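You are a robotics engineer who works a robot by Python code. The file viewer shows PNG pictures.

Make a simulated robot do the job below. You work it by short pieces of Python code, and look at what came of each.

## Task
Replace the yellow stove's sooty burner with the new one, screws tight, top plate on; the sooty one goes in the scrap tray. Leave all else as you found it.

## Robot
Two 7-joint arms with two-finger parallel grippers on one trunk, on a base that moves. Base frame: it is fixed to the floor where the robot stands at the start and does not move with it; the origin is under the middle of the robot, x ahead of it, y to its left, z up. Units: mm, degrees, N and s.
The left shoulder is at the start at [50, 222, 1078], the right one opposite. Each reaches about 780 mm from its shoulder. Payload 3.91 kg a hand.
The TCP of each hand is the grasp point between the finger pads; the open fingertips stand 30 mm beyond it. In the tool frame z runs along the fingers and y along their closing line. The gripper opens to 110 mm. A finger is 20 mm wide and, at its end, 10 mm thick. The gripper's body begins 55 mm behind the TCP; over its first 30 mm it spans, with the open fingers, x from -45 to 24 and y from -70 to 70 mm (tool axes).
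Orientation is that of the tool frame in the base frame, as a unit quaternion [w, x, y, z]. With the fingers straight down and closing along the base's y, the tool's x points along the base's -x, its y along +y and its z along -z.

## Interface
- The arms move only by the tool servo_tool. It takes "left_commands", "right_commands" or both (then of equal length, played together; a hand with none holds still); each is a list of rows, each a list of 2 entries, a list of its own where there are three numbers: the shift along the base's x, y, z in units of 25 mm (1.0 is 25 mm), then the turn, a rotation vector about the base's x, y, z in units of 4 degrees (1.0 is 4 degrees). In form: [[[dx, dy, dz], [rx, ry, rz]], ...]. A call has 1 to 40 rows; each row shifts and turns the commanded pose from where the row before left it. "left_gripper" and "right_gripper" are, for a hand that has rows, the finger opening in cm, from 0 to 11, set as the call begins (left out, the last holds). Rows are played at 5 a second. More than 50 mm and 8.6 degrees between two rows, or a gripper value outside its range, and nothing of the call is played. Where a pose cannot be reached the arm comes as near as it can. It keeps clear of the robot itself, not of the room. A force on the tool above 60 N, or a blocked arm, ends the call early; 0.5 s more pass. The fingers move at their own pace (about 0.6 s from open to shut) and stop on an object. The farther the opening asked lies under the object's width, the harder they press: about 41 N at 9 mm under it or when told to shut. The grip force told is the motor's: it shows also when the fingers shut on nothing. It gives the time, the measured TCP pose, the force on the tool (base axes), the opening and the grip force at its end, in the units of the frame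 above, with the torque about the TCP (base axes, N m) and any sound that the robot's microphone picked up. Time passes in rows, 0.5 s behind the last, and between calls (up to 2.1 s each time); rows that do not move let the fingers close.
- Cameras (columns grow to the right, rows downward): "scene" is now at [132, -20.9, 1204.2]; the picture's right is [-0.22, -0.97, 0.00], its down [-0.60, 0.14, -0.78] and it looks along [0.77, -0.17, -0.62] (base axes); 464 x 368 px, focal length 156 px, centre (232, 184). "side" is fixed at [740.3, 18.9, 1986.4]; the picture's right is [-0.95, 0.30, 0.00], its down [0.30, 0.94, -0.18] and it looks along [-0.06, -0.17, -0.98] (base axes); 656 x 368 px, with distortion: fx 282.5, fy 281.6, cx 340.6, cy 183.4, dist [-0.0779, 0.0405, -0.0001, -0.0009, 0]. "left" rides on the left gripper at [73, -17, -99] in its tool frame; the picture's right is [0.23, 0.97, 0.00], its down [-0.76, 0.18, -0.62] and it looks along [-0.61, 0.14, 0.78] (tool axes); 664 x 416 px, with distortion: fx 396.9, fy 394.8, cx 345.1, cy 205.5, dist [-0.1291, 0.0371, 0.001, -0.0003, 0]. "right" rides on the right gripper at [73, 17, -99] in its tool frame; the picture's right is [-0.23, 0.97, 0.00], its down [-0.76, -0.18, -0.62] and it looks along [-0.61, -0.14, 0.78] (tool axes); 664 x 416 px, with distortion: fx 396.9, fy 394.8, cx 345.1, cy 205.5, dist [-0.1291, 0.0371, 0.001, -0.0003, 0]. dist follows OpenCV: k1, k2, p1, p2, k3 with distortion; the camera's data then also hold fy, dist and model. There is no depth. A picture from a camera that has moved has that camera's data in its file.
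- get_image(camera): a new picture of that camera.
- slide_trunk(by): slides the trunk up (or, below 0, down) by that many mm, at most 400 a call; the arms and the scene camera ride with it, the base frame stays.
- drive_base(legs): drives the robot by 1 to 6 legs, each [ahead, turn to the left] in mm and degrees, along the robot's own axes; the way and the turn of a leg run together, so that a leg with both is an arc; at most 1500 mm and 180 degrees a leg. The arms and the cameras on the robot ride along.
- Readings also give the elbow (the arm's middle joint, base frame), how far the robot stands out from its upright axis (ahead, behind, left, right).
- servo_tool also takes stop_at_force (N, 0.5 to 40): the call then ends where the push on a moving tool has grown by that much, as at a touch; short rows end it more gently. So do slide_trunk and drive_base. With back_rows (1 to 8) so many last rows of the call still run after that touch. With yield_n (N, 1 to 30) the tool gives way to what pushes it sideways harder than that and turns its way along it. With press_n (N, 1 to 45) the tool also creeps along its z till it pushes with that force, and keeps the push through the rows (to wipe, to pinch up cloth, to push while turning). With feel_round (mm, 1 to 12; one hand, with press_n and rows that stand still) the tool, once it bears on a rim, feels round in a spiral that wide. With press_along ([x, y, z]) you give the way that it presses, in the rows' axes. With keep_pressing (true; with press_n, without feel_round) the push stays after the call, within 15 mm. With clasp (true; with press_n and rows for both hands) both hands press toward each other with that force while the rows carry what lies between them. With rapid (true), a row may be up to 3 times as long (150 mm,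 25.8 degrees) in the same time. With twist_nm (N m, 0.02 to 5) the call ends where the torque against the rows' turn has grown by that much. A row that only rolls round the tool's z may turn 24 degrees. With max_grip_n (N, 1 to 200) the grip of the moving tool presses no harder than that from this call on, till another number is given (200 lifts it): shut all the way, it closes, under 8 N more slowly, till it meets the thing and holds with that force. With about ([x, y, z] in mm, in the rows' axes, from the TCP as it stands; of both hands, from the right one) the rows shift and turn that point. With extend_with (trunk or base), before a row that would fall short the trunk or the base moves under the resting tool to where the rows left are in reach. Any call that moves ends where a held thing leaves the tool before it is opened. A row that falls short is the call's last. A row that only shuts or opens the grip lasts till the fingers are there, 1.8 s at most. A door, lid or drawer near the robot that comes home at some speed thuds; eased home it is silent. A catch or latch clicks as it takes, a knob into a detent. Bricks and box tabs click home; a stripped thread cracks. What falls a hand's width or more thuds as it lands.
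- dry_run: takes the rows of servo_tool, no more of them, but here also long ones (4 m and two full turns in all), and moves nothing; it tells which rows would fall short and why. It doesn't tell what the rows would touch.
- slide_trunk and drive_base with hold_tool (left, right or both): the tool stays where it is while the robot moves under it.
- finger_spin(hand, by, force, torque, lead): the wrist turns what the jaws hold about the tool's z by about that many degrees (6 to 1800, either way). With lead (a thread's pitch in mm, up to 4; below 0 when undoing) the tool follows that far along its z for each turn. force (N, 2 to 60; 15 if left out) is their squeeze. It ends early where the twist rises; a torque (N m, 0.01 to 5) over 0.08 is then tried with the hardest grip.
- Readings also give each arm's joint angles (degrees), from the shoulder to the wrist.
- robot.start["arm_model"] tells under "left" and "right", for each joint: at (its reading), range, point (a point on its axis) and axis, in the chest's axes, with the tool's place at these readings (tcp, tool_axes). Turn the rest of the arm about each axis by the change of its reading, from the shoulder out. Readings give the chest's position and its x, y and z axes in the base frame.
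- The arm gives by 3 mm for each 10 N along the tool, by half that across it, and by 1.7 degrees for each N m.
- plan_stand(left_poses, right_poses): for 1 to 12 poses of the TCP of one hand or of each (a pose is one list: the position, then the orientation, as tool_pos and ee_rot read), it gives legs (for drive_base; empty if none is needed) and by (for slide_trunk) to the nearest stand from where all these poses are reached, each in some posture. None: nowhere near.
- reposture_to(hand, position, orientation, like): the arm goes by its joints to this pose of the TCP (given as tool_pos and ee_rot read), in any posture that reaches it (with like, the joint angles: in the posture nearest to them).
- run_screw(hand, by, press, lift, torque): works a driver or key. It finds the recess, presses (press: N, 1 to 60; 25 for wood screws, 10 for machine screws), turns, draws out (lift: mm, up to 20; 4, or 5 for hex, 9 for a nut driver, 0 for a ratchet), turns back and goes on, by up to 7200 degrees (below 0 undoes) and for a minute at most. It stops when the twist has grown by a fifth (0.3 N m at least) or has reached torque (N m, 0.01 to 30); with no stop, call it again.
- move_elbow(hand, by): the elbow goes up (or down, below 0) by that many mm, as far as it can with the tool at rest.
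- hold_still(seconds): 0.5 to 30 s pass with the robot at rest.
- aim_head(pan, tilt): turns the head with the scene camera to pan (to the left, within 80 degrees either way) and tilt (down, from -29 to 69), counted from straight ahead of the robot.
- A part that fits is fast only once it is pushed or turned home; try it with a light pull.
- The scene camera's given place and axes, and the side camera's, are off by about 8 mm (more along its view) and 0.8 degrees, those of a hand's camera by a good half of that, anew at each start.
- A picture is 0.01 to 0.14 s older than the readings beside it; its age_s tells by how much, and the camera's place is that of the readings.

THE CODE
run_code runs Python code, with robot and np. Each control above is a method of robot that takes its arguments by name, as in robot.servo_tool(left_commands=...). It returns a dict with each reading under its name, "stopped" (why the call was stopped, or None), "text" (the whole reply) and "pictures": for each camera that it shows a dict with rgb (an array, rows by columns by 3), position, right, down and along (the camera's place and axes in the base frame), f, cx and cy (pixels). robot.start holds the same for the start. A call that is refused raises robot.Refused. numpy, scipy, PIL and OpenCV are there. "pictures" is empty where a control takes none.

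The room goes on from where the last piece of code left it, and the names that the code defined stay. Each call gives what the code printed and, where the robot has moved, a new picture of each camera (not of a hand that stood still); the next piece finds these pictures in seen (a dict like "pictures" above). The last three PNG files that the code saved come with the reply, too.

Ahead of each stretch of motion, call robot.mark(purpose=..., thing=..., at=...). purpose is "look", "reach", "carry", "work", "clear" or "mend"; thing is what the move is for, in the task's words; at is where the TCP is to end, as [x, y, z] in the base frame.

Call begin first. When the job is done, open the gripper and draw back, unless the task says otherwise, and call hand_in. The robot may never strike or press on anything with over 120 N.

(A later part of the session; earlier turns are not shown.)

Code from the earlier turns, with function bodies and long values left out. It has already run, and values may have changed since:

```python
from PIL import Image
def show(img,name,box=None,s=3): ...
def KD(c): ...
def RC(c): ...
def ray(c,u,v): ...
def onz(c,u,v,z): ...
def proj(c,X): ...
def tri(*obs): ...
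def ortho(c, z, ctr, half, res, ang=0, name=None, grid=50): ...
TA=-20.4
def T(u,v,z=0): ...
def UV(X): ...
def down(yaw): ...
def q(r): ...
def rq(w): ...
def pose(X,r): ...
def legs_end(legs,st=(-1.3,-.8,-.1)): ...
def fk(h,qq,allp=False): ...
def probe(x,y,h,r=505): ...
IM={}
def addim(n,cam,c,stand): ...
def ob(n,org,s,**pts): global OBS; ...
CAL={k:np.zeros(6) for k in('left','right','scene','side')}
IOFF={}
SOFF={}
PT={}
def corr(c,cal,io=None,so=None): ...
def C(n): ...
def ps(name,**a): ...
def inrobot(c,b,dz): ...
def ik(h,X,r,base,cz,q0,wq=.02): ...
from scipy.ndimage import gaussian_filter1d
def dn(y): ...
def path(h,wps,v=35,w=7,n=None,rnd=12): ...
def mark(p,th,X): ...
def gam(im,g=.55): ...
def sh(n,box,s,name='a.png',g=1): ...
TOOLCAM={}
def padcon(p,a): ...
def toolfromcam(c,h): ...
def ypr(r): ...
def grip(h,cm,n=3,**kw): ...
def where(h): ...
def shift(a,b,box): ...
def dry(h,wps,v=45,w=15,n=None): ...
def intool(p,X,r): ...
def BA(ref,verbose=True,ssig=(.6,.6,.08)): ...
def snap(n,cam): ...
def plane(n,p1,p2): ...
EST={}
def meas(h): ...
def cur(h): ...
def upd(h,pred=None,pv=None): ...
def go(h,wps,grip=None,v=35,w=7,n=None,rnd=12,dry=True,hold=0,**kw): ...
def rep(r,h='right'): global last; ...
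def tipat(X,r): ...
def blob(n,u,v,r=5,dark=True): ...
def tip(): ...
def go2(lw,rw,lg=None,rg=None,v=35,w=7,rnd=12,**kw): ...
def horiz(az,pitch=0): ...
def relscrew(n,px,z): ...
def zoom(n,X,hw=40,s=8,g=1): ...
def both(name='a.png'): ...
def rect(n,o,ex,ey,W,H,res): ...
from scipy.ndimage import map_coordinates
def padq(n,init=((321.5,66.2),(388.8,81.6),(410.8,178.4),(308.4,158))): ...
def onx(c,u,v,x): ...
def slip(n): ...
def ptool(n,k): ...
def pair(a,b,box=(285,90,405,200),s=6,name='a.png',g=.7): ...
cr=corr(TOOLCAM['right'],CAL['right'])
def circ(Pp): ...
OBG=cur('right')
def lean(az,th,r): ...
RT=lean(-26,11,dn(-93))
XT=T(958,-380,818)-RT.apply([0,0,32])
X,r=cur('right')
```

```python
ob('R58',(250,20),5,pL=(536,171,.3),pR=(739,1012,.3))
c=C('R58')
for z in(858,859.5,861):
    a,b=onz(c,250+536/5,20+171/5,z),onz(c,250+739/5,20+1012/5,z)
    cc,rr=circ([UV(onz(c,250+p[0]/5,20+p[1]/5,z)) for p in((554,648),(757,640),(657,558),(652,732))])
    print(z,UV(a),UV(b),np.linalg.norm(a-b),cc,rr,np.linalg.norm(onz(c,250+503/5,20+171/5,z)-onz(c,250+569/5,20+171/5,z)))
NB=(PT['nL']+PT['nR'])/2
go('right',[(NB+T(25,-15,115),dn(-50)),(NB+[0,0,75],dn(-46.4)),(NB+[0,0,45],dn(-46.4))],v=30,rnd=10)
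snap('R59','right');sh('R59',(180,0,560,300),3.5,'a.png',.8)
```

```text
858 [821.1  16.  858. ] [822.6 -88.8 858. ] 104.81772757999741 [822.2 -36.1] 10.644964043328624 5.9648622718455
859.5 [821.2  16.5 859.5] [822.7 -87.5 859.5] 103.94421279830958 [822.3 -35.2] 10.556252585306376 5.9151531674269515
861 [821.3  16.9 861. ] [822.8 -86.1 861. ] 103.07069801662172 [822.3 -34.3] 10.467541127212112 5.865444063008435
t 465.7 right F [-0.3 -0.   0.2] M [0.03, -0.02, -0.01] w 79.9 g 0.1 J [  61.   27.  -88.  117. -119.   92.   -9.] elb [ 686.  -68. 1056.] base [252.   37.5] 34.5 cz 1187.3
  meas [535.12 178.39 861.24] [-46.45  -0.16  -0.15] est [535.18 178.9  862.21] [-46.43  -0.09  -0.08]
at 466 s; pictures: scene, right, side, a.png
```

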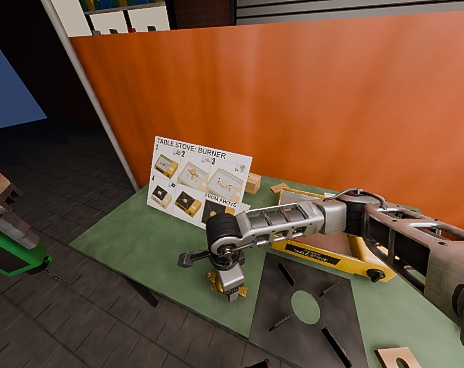

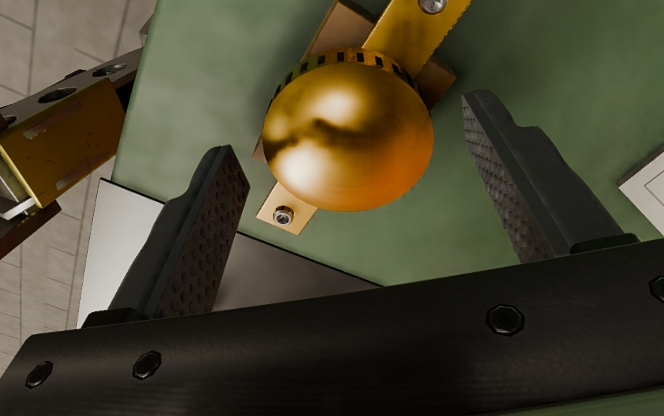

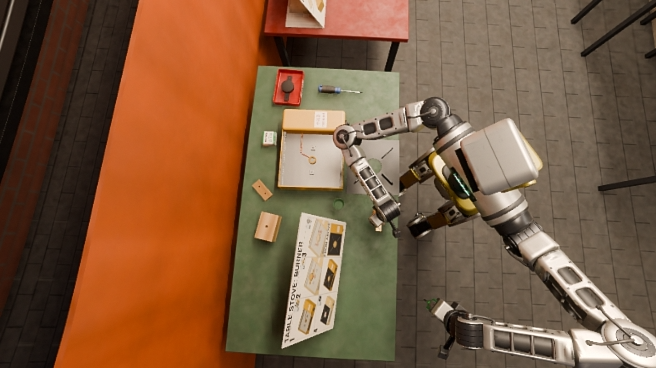

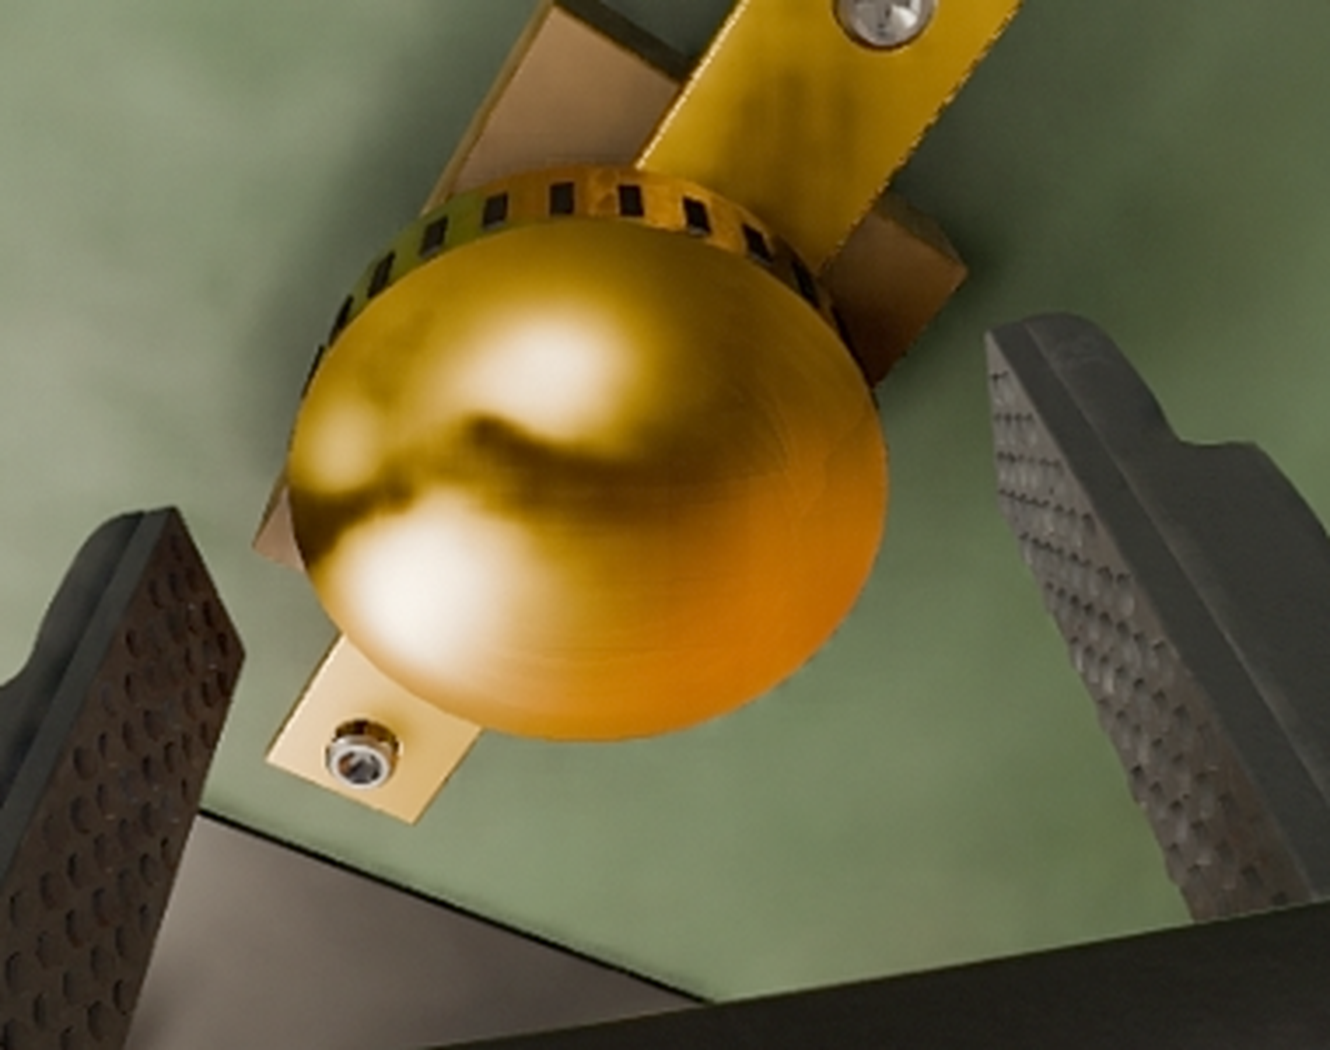

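```python
px=[(180+a/3.5,b/3.5) for a,b in((288,480),(887,480),(600,743),(600,221))]
for z in(25,26,27):print(z,circ([onz(cr,*p,z) for p in px]))
c,_=circ([onz(cr,*p,26) for p in px])
X,r=cur('right')
go('right',[(X+r.apply([c[0],c[1]-.4,11.7]),r)],v=6)
grip('right',0,2,max_grip_n=35);upd('right',EST['right'][:2],EST['right'][2]);NBG=cur('right')
snap('R60','right')
mark('carry','the new burner',T(822,-35.3,894))
X,r=cur('right')
go('right',[(X+[0,0,28],r)],v=5,stop_at_force=12)
snap('R61','right');sh('R60',(200,0,500,300),3,'a.png',.7);sh('R61',(200,0,500,300),4,'b.png',.7)
snap('L61','left');sh('L61',(500,120,664,280),6,'c.png',.7)
```

```text
25 (array([1.1, 0.6]), np.float64(28.92027609435672))
26 (array([0.5, 0.5]), np.float64(29.167921063219953))
27 (array([-0. ,  0.4]), np.float64(29.415566032083195))
t 466.6 right F [ 0.6 -0.5  0.5] M [-0.03, 0.02, 0.02] w 79.9 g 0.1 J [  60.   26.  -89.  116. -120.   91.  -10.] elb [ 680.  -69. 1048.] base [252.   37.5] 34.5 cz 1187.3
  meas [534.44 180.49 850.07] [-46.47  -0.25  -0.17] est [534.73 179.79 850.34] [-46.44  -0.15  -0.12]
t 467.8 right F [-0.1 -0.4  0.2] M [-0.04, 0.01, 0.0] w 56.9 g 31.3 J [  60.   26.  -89.  116. -120.   91.  -10.] elb [ 678.  -68. 1049.] base [252.   37.5] 34.5 cz 1187.3
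  meas [534.39 180.77 849.98] [-46.47  -0.16  -0.23] est [534.63 180.06 850.24] [-46.45  -0.16  -0.15]
t 469.8 right F [ 0.   0.5 -1.5] M [0.01, -0.02, 0.01] w 56.9 g 32.2 J [  62.   26.  -87.  118. -116.   94.   -8.] elb [ 686.  -67. 1062.] base [252.   37.5] 34.5 cz 1187.3
  meas [535.14 179.45 879.16] [-46.45  -0.14  -0.23] est [534.77 179.9  878.48] [-46.45  -0.15  -0.17]
at 470 s; pictures: scene, right, side, a.png, b.png, c.png
```

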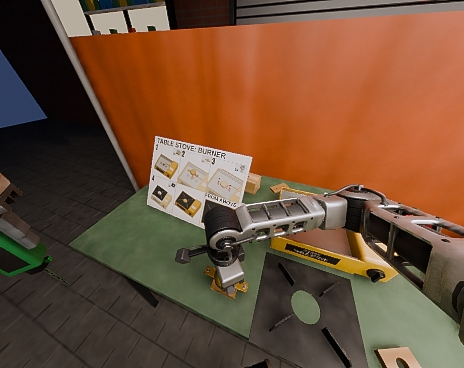

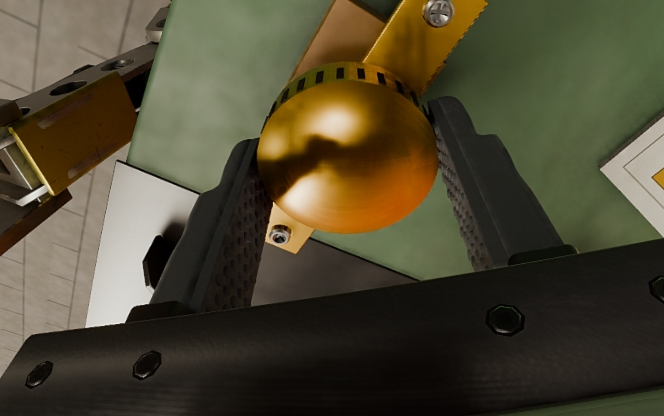

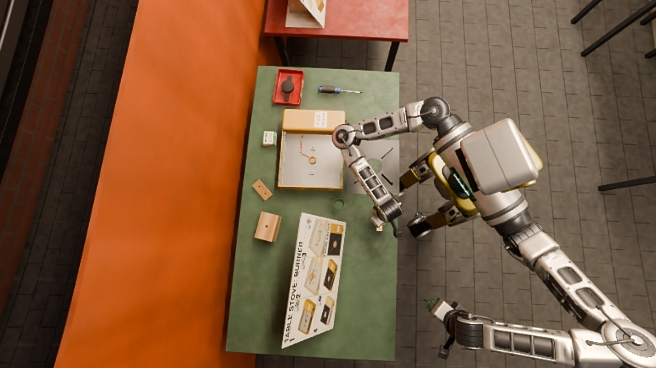

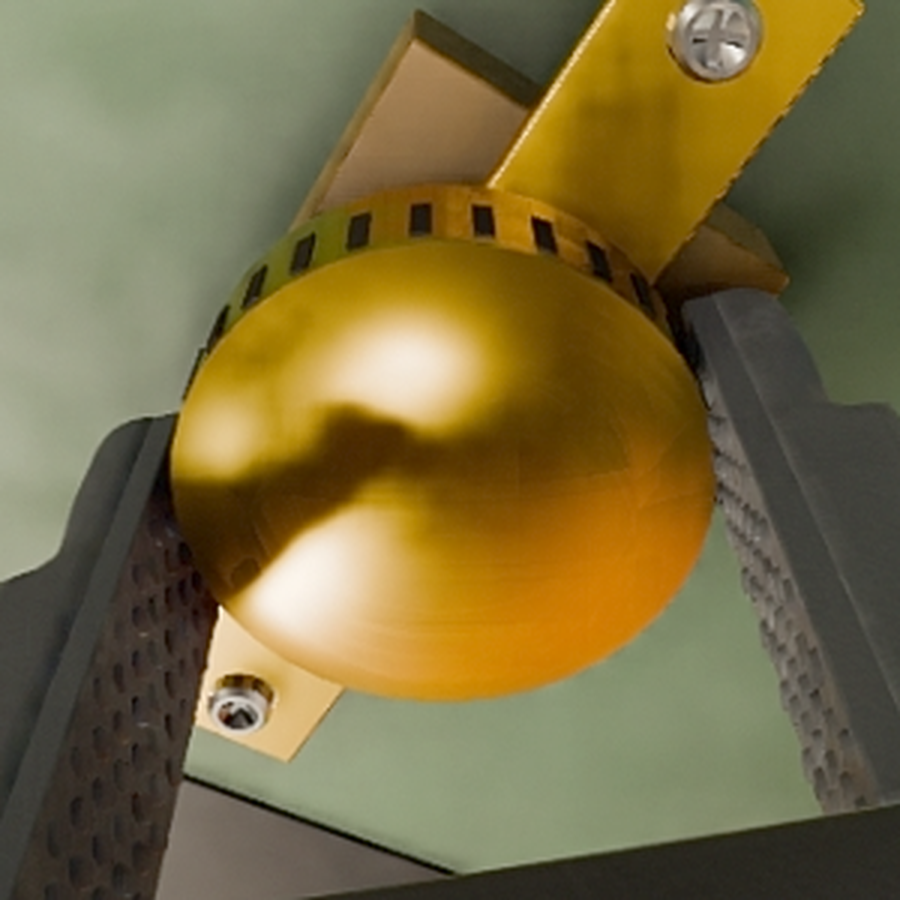

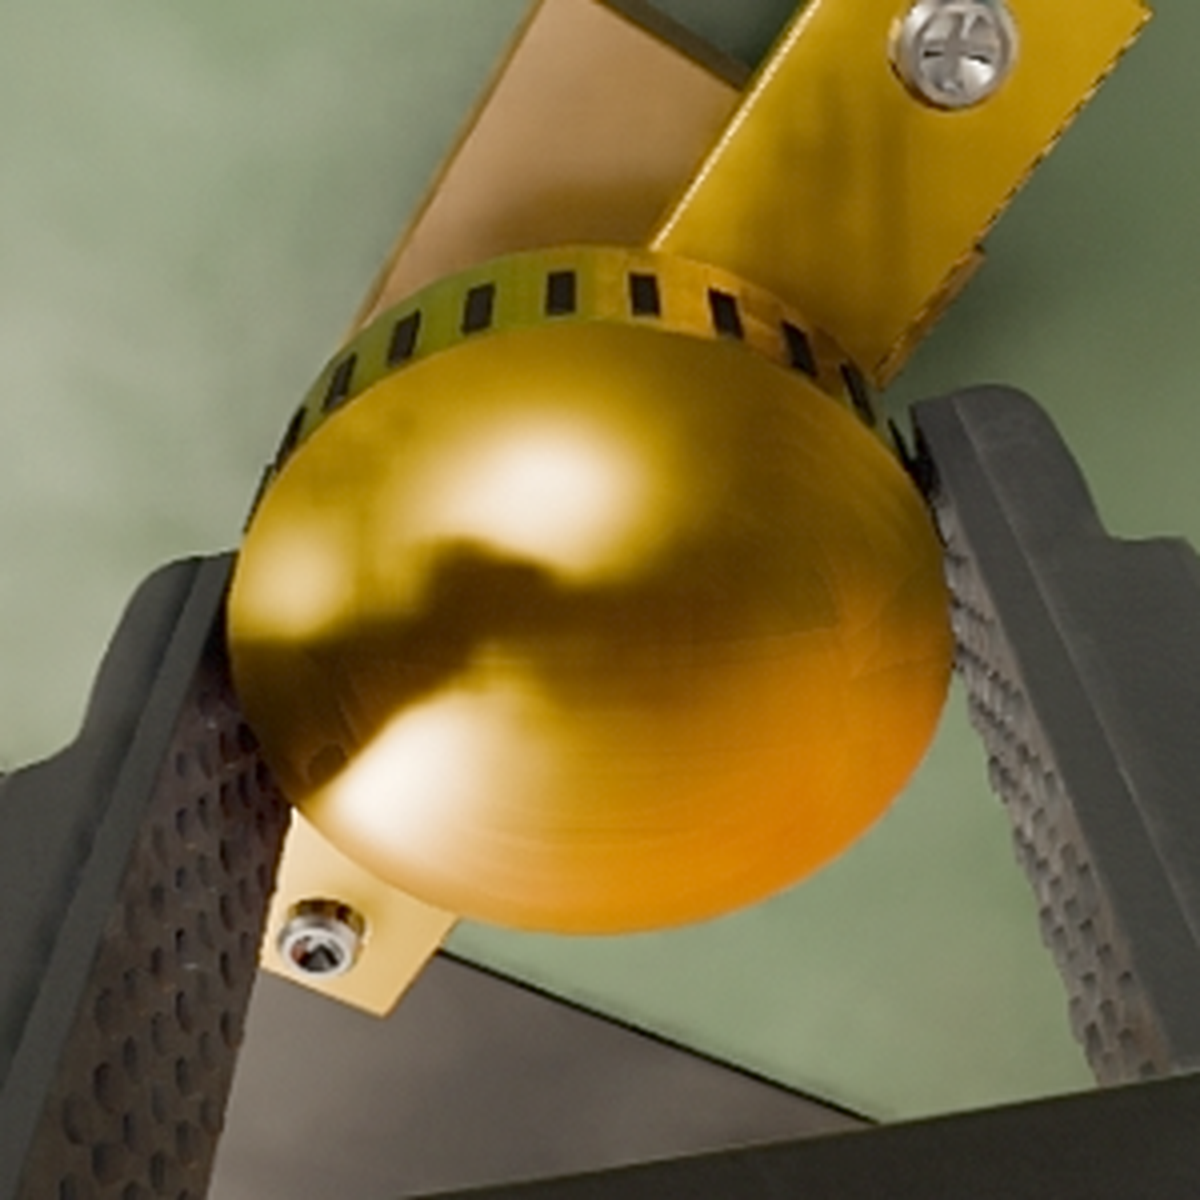

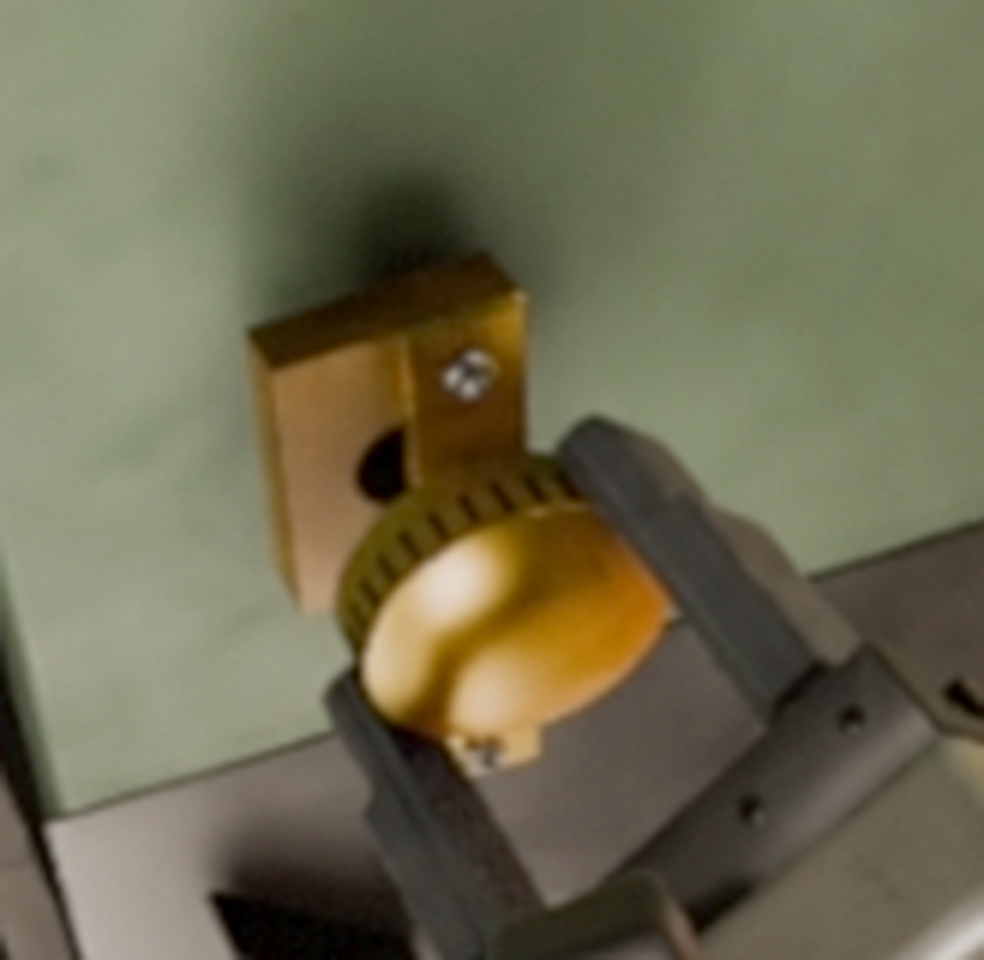

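```python
sLt=onz(cr,200+955/4,52/4,28.3);sRt=onz(cr,200+317/4,954/4,28.3)
k1=onz(cr,200+386/4,1017/4,32);k2=onz(cr,200+1152/4,10/4,32)
cc,rr=circ([onz(cr,200+a/4,b/4,14) for a,b in((227,630),(955,635),(605,936),(600,320))])
print(sLt,sRt,np.linalg.norm(sLt-sRt),(sLt+sRt)/2,np.degrees(np.arctan2(*(sLt-sRt)[1::-1])),'edge',np.linalg.norm(k2-k1),np.degrees(np.arctan2(*(k2-k1)[1::-1])),(k1+k2)/2,cc,rr)
print(UV(OBG[0]))
X,r=cur('right')
XB=T(822.0,-35.5,894)-dn(-44.2).apply([.3,.3,0])
go('right',[(X+[0,0,65],dn(-46)),(XB+[0,0,50],dn(-44.2)),(XB+[0,0,18],dn(-44.2))],v=22,rnd=10)
snap('R62','right');sh('R62',(0,0,664,416),2,'a.png',.8);sh('R58',(0,0,664,416),2,'b.png',.8)
```

```text
[36.8 36.  28.3] [-37.  -37.9  28.3] 104.42812925150719 [-0.1 -1.  28.3] 45.05798690279004 edge 122.84498061622828 44.85582167475268 [-7.6  8.  32. ] [0.  0.3] 28.918983608690557
[821.8 -35.2 894. ]
t 474.9 right F [-0.6 -0.  -0.5] M [-0.01, 0.0, -0.01] w 56.9 g 31.4 J [  63.   71.  -72.   97. -100.   83.  -75.] elb [ 665. -273. 1140.] base [252.   37.5] 34.5 cz 1187.3
  meas [821.1  -34.37 913.02] [-44.18   0.16   0.05] est [821.56 -35.16 912.5 ] [-44.19   0.08   0.03]
at 475 s; pictures: scene, right, side, a.png, b.png
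```

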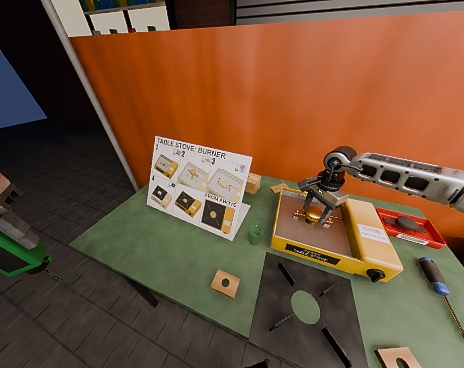

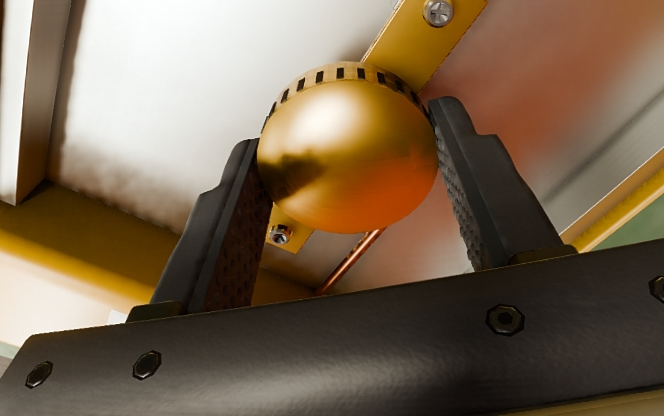

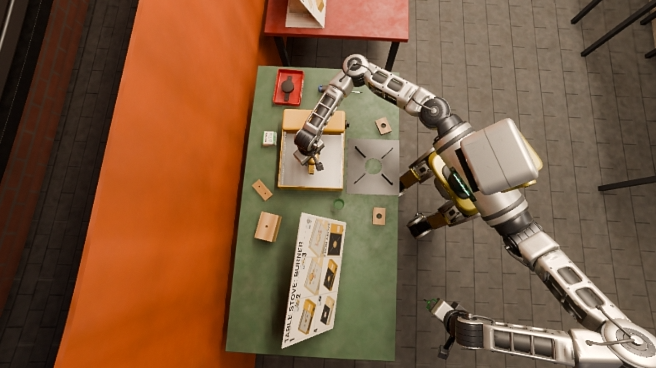

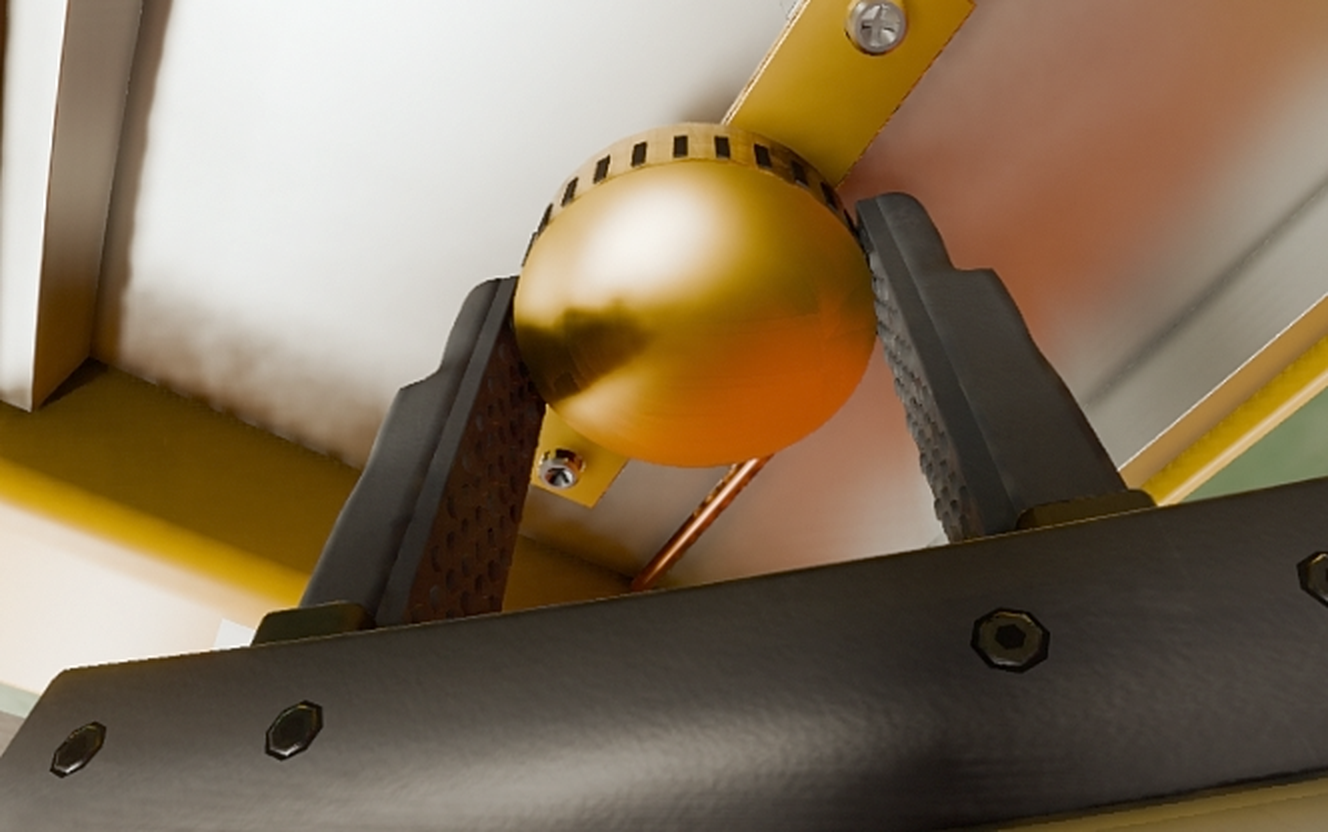

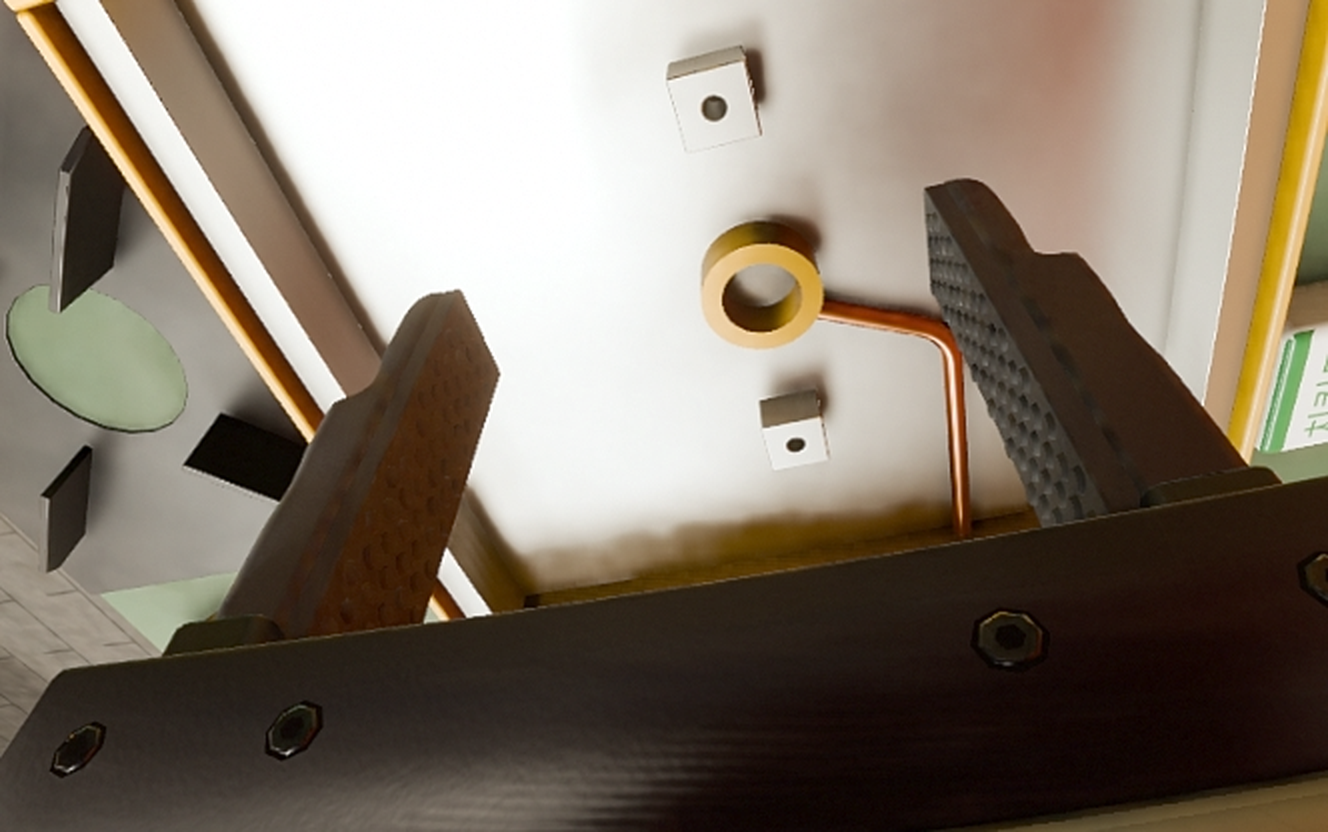

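```python
def edge_u(n,u0,z,v0,v1,sgn):
    c=C(n);g=IM[n]['c']['rgb'].astype(float).mean(2);out=[]
    for v in np.linspace(v0,v1,15):
        us=np.arange(u0-4,u0+4,.05);pp=proj(c,[T(u,v,z) for u in us])
        if pp.min()<2 or pp[:,0].max()>662:continue
        gr=sgn*gaussian_filter1d(map_coordinates(g,[pp[:,1]-.5,pp[:,0]-.5],order=1),6,order=1);out.append((v,us[gr.argmax()]))
    o=np.array(out);k=np.polyfit(o[:,0],o[:,1],1);return round(float(np.median(o[:,1]+.0145*(o[:,0]+35))),2),round(float(np.degrees(-k[0])),2),len(o)
for n,a,b in(('R58',(-40,50),(-80,20)),('R62',(-150,-70),(-70,0)),('R52',(-90,-10),(-90,-20)),('R53',(-90,-30),(-90,-40)),('R36',(-150,-60),(-150,-70))):
    print(n,edge_u(n,708,866.5,*a,-1),edge_u(n,936,866.5,*b,-1))
Image.fromarray(np.hstack([zoom(n,T(710,-153,866.5),20,8,.8) for n in('R35','R36','R39','R62')])).save('a.png')
```

```text
R58 (707.0, 2.12, 15) (938.07, -3.79, 14)
R62 (705.21, 0.87, 15) (935.04, -5.2, 15)
R52 (704.28, -0.14, 15) (935.07, -1.06, 15)
R53 (704.05, -2.33, 15) (935.66, -40.67, 4)
R36 (704.3, 0.78, 15) (934.07, -3.38, 14)
R35 crop org (354, 161) s 8 pred [165.1 165.5]
R36 crop org (149, 251) s 8 pred [167.9 161. ]
R39 crop org (152, 260) s 8 pred [160.5 164.7]
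R62 crop org (2, 185) s 8 pred [160.4 163.6]
at 475 s; pictures: a.png
```

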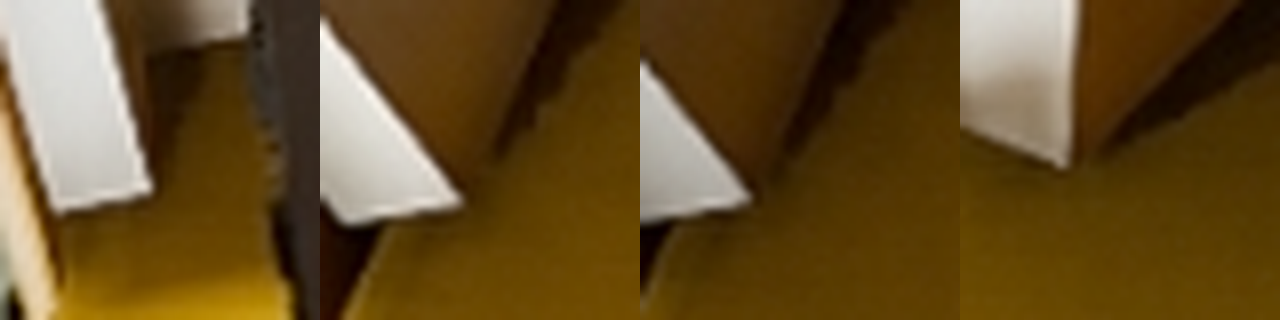

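```python
ob('R35',(354,161),8,ldg=(156,193));ob('R36',(149,251),8,ldg=(146,207));ob('R39',(152,260),8,ldg=(115,203));ob('R62',(2,185),8,ldg=(110,171))
ob('R62',(0,0),2,lNL=(221,617))
BA(3,['ldg','tR','sL','sR'],ssig=(1,1,.1));print(SOFF[4])
cr=corr(TOOLCAM['right'],CAL['right']);cl=corr(TOOLCAM['left'],CAL['left'])
zl=PT['ldg'][2]
for n,a,b in(('R58',(-40,50),(-80,20)),('R62',(-150,-70),(-70,-10)),('R52',(-90,-10),(-90,-20)),('R53',(-90,-30),(-90,-60)),('R36',(-150,-60),(-150,-70))):
    print(n,edge_u(n,705.5,zl,*a,-1),edge_u(n,937,zl,*b,-1),UV(IOFF.get(n,np.zeros(3))[:3]))
for k in('tR',):print(ptool('R62',PT[k]*[1,1,0]+[0,0,884]))
print('socket',ptool('R62',T(822.3,-35.7,880)))
```

```text
left [ 1.25 -5.1   5.84  0.49 -0.27  0.25] +- [0.46 0.55 0.75 0.09 0.08 0.08]
right [ 0.25 -0.22  8.95  0.21  0.42 -0.24] +- [0.51 0.6  0.78 0.13 0.1  0.1 ]
ldg [ 708.7 -153.8  869.6] +- [0.8 0.7 0.9]
sL [821.3  15.6 867. ] +- [0.6 0.5 0.9]
sR [822.7 -88.1 867. ] +- [0.6 0.5 0.9]
tR [822.9 -88.  869.4] +- [0.5 0.5 0.8]
big [('D', 'tFL', [0.3, -1.4]), ('L0', 'TNL', [-1.2, 0.3]), ('L10', 'rFL', [0.7, -1.1]), ('R8', 'lNL', [-0.1, -2.0])]
[ 0.1 -0.4 -0. ]
R58 (705.98, 0.72, 15) (938.56, 1.03, 14) [0. 0. 0.]
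R62 (706.81, 0.91, 12) (938.76, -4.33, 15) [ 0.1 -1.2  0.4]
R52 (706.26, -0.3, 15) (938.68, 1.08, 15) [0. 0. 0.]
code78:8: RankWarning: Polyfit may be poorly conditioned
  o=np.array(out);k=np.polyfit(o[:,0],o[:,1],1);return round(float(np.median(o[:,1]+.0145*(o[:,0]+35))),2),round(float(np.degrees(-k[0])),2),len(o)
R53 (706.83, 0.65, 15) (937.3, 298.61, 1) [0. 0. 0.]
R36 (707.12, 0.78, 15) (938.02, 0.46, 12) [ 0.3 -0.9  0.3]
[-38.  -36.8  29.1]
socket [-1.2  0.4 33.2]
at 475 s; pictures: none, as the robot has not moved
```

```python
X,r=cur('right');X1=X+T(.75,-.45,-3);X2=X1.copy();X2[2]=899
go('right',[(X1,dn(-44.2)),(X2,dn(-44.2))],v=2,rnd=0,stop_at_force=4)
snap('R63','right')
def heads(ns,name='a.png'):
    rows=[np.hstack([np.array(Image.fromarray(gam(IM[n]['c']['rgb'],.8)).crop(b).resize((480,420),Image.LANCZOS)) for n in ns]) for b in((390,0,470,70),(245,195,325,265))]
    Image.fromarray(np.vstack(rows)).save(name)
heads(['R62','R63'])
```

```text
t 477.4 right F [ 0.  -0.1 -2.2] M [0.03, -0.02, -0.01] w 56.9 g 31.5 J [  61.   70.  -73.   96. -100.   81.  -76.] elb [ 662. -273. 1136.] base [252.   37.5] 34.5 cz 1187.3
  meas [823.28 -35.97 898.4 ] [-44.17   0.2    0.09] est [822.67 -35.74 898.78] [-44.19   0.07   0.03]
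at 477 s; pictures: scene, right, side, a.png
```

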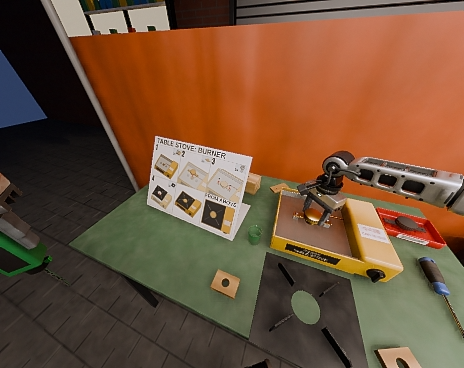

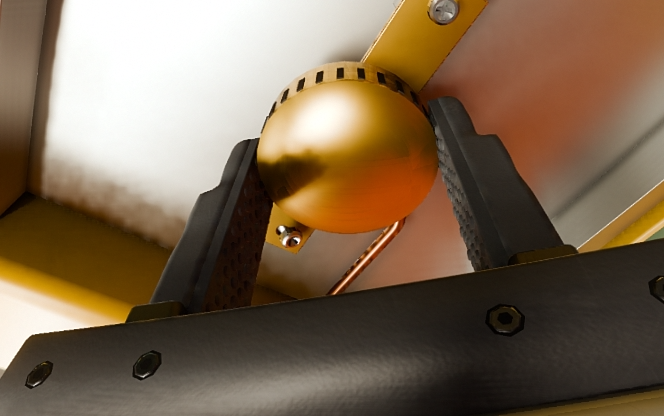

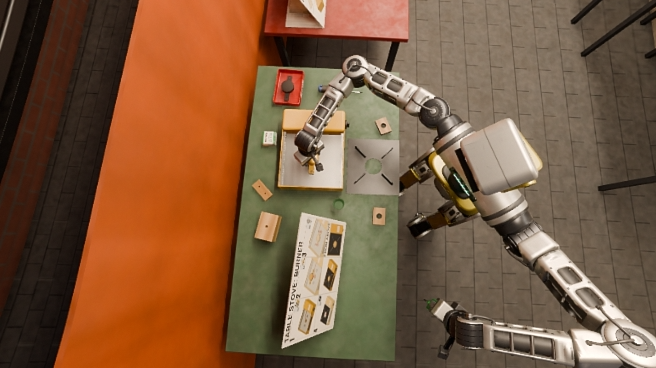

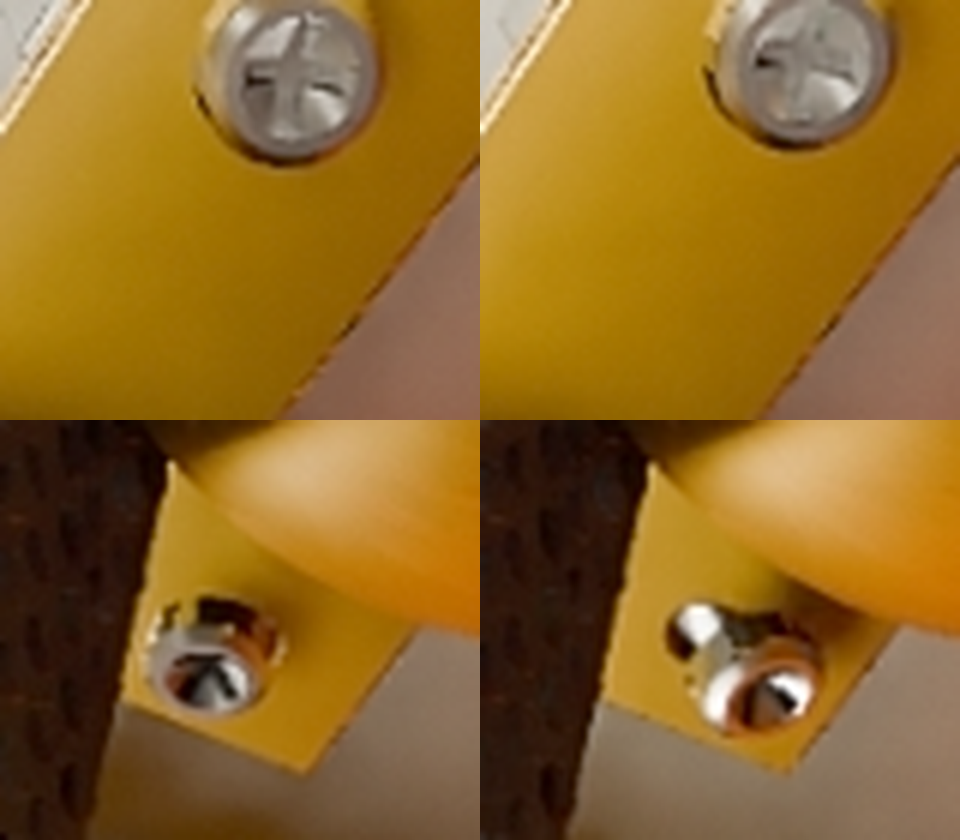

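```python
def heads(ns,name='a.png'):
    rows=[np.hstack([np.array(Image.fromarray(gam(IM[n]['c']['rgb'],.9)).crop(b).resize((460,400),Image.BICUBIC)) for n in ns]) for b in((417,0,463,40),(260,213,306,253))]
    Image.fromarray(np.vstack(rows)).save(name)
heads(['R62','R63'])
Image.fromarray(np.hstack([ortho(C(n),z,T(822,-35.5),(25,75),.12,TA,None,5) for n,z in(('R63',866.8),)])).save('b.png')
show(snap('tmp','scene'),'c.png',(285,195,340,240),16)
```

```text
at 477 s; pictures: a.png, b.png, c.png
```

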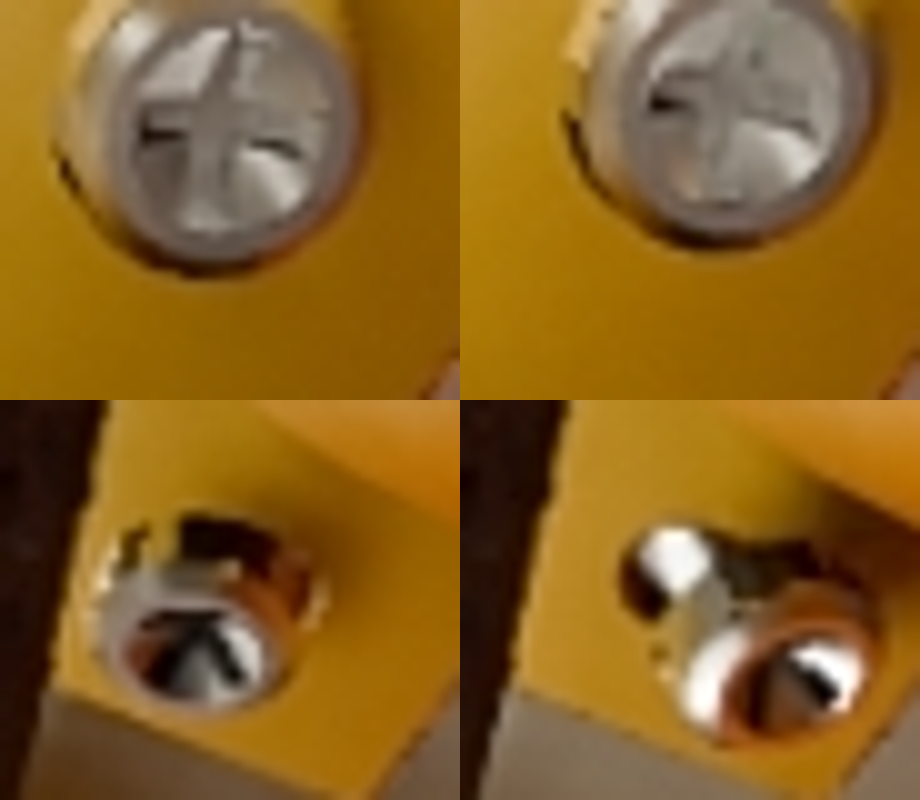

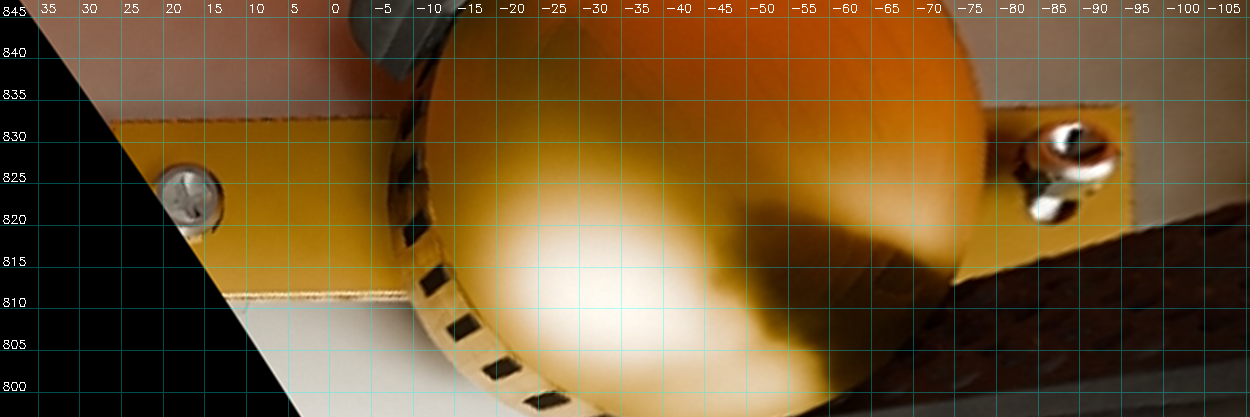

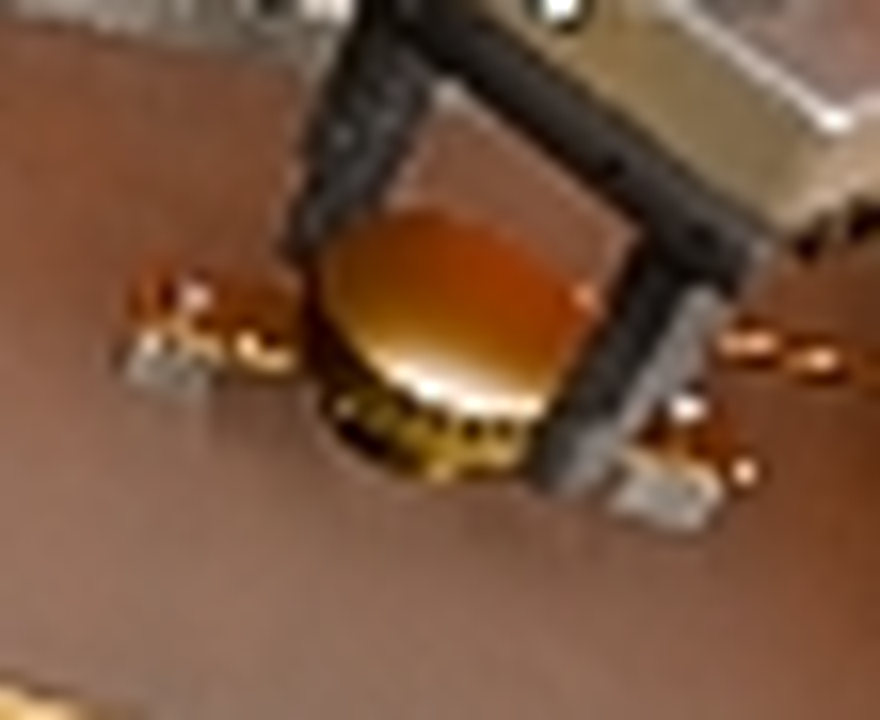

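```python
X,r=cur('right')
mark('mend','the new burner',T(822.5,-35.6,894))
go('right',[(X+[0,0,4],r)],v=2)
snap('R64','right');heads(['R62','R63','R64'])
```

```text
t 478.2 right F [-0.5  0.5 -1.8] M [0.01, -0.03, 0.01] w 56.9 g 31.6 J [  62.   70.  -72.   96. -100.   82.  -76.] elb [ 664. -276. 1134.] base [252.   37.5] 34.5 cz 1187.3
  meas [822.28 -35.28 901.96] [-44.14   0.23   0.09] est [822.55 -35.6  902.53] [-44.17   0.12   0.05]
at 478 s; pictures: scene, right, side, a.png
```

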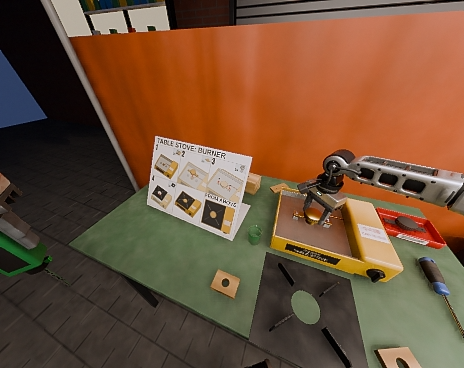

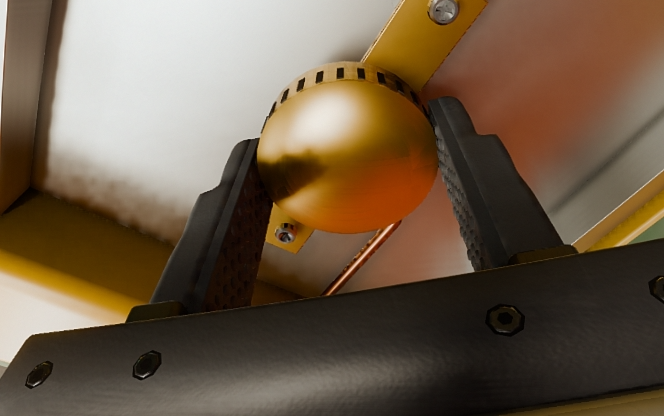

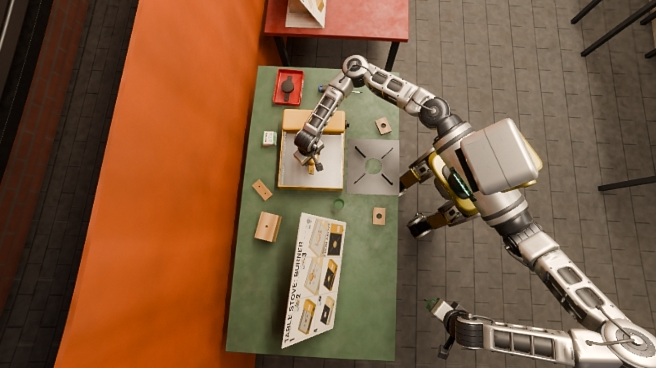

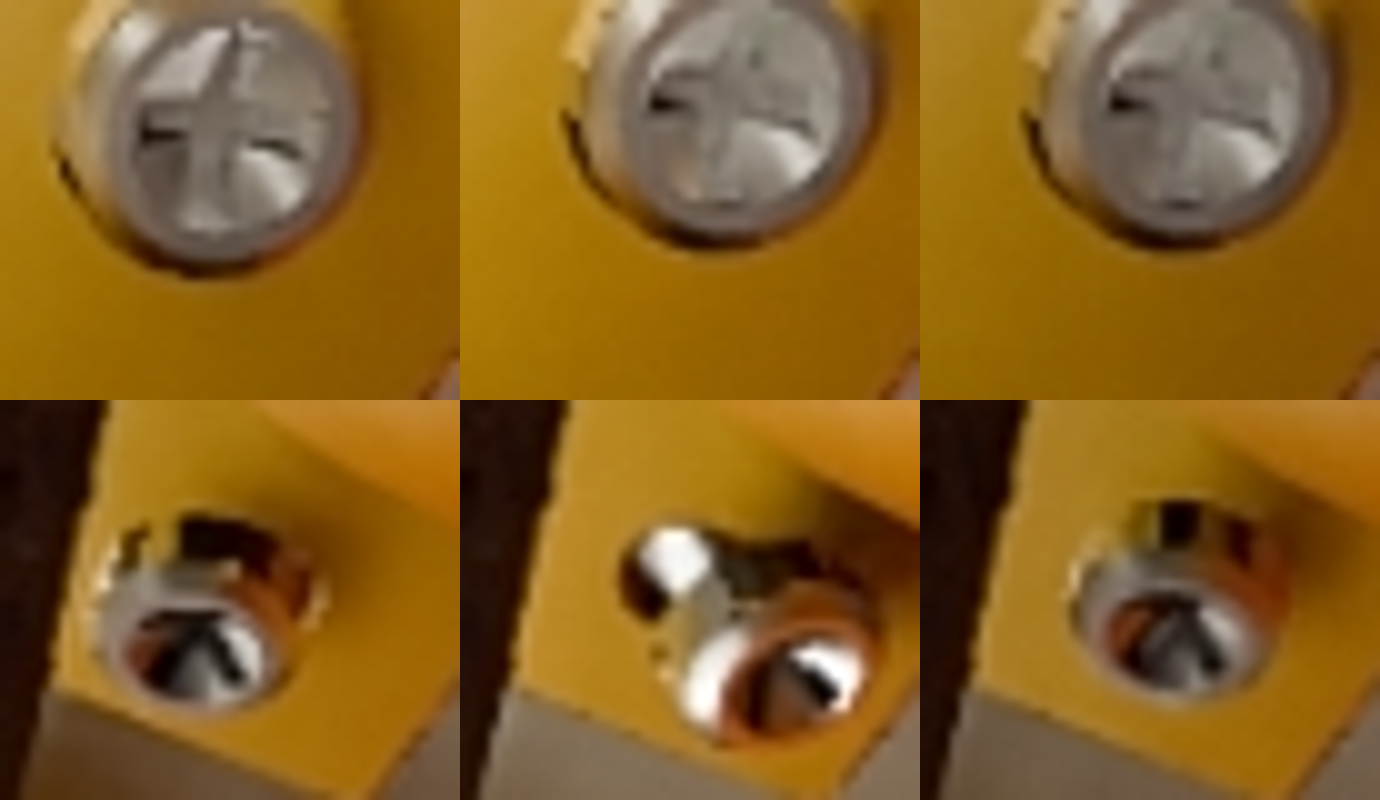

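```python
X,r=cur('right')
go('right',[(X+T(.2,.25,-3.8),r)],v=1)
snap('R65','right');heads(['R63','R64','R65'])
```

```text
t 479.7 right F [-0.7  0.3 -0.7] M [0.02, -0.01, 0.01] w 56.9 g 31.5 J [  61.   70.  -73.   96. -100.   82.  -76.] elb [ 666. -274. 1139.] base [252.   37.5] 34.5 cz 1187.3
  meas [823.02 -36.44 899.4 ] [-44.17   0.21   0.1 ] est [822.82 -35.65 898.92] [-44.17   0.15   0.06]
at 480 s; pictures: scene, right, side, a.png
```

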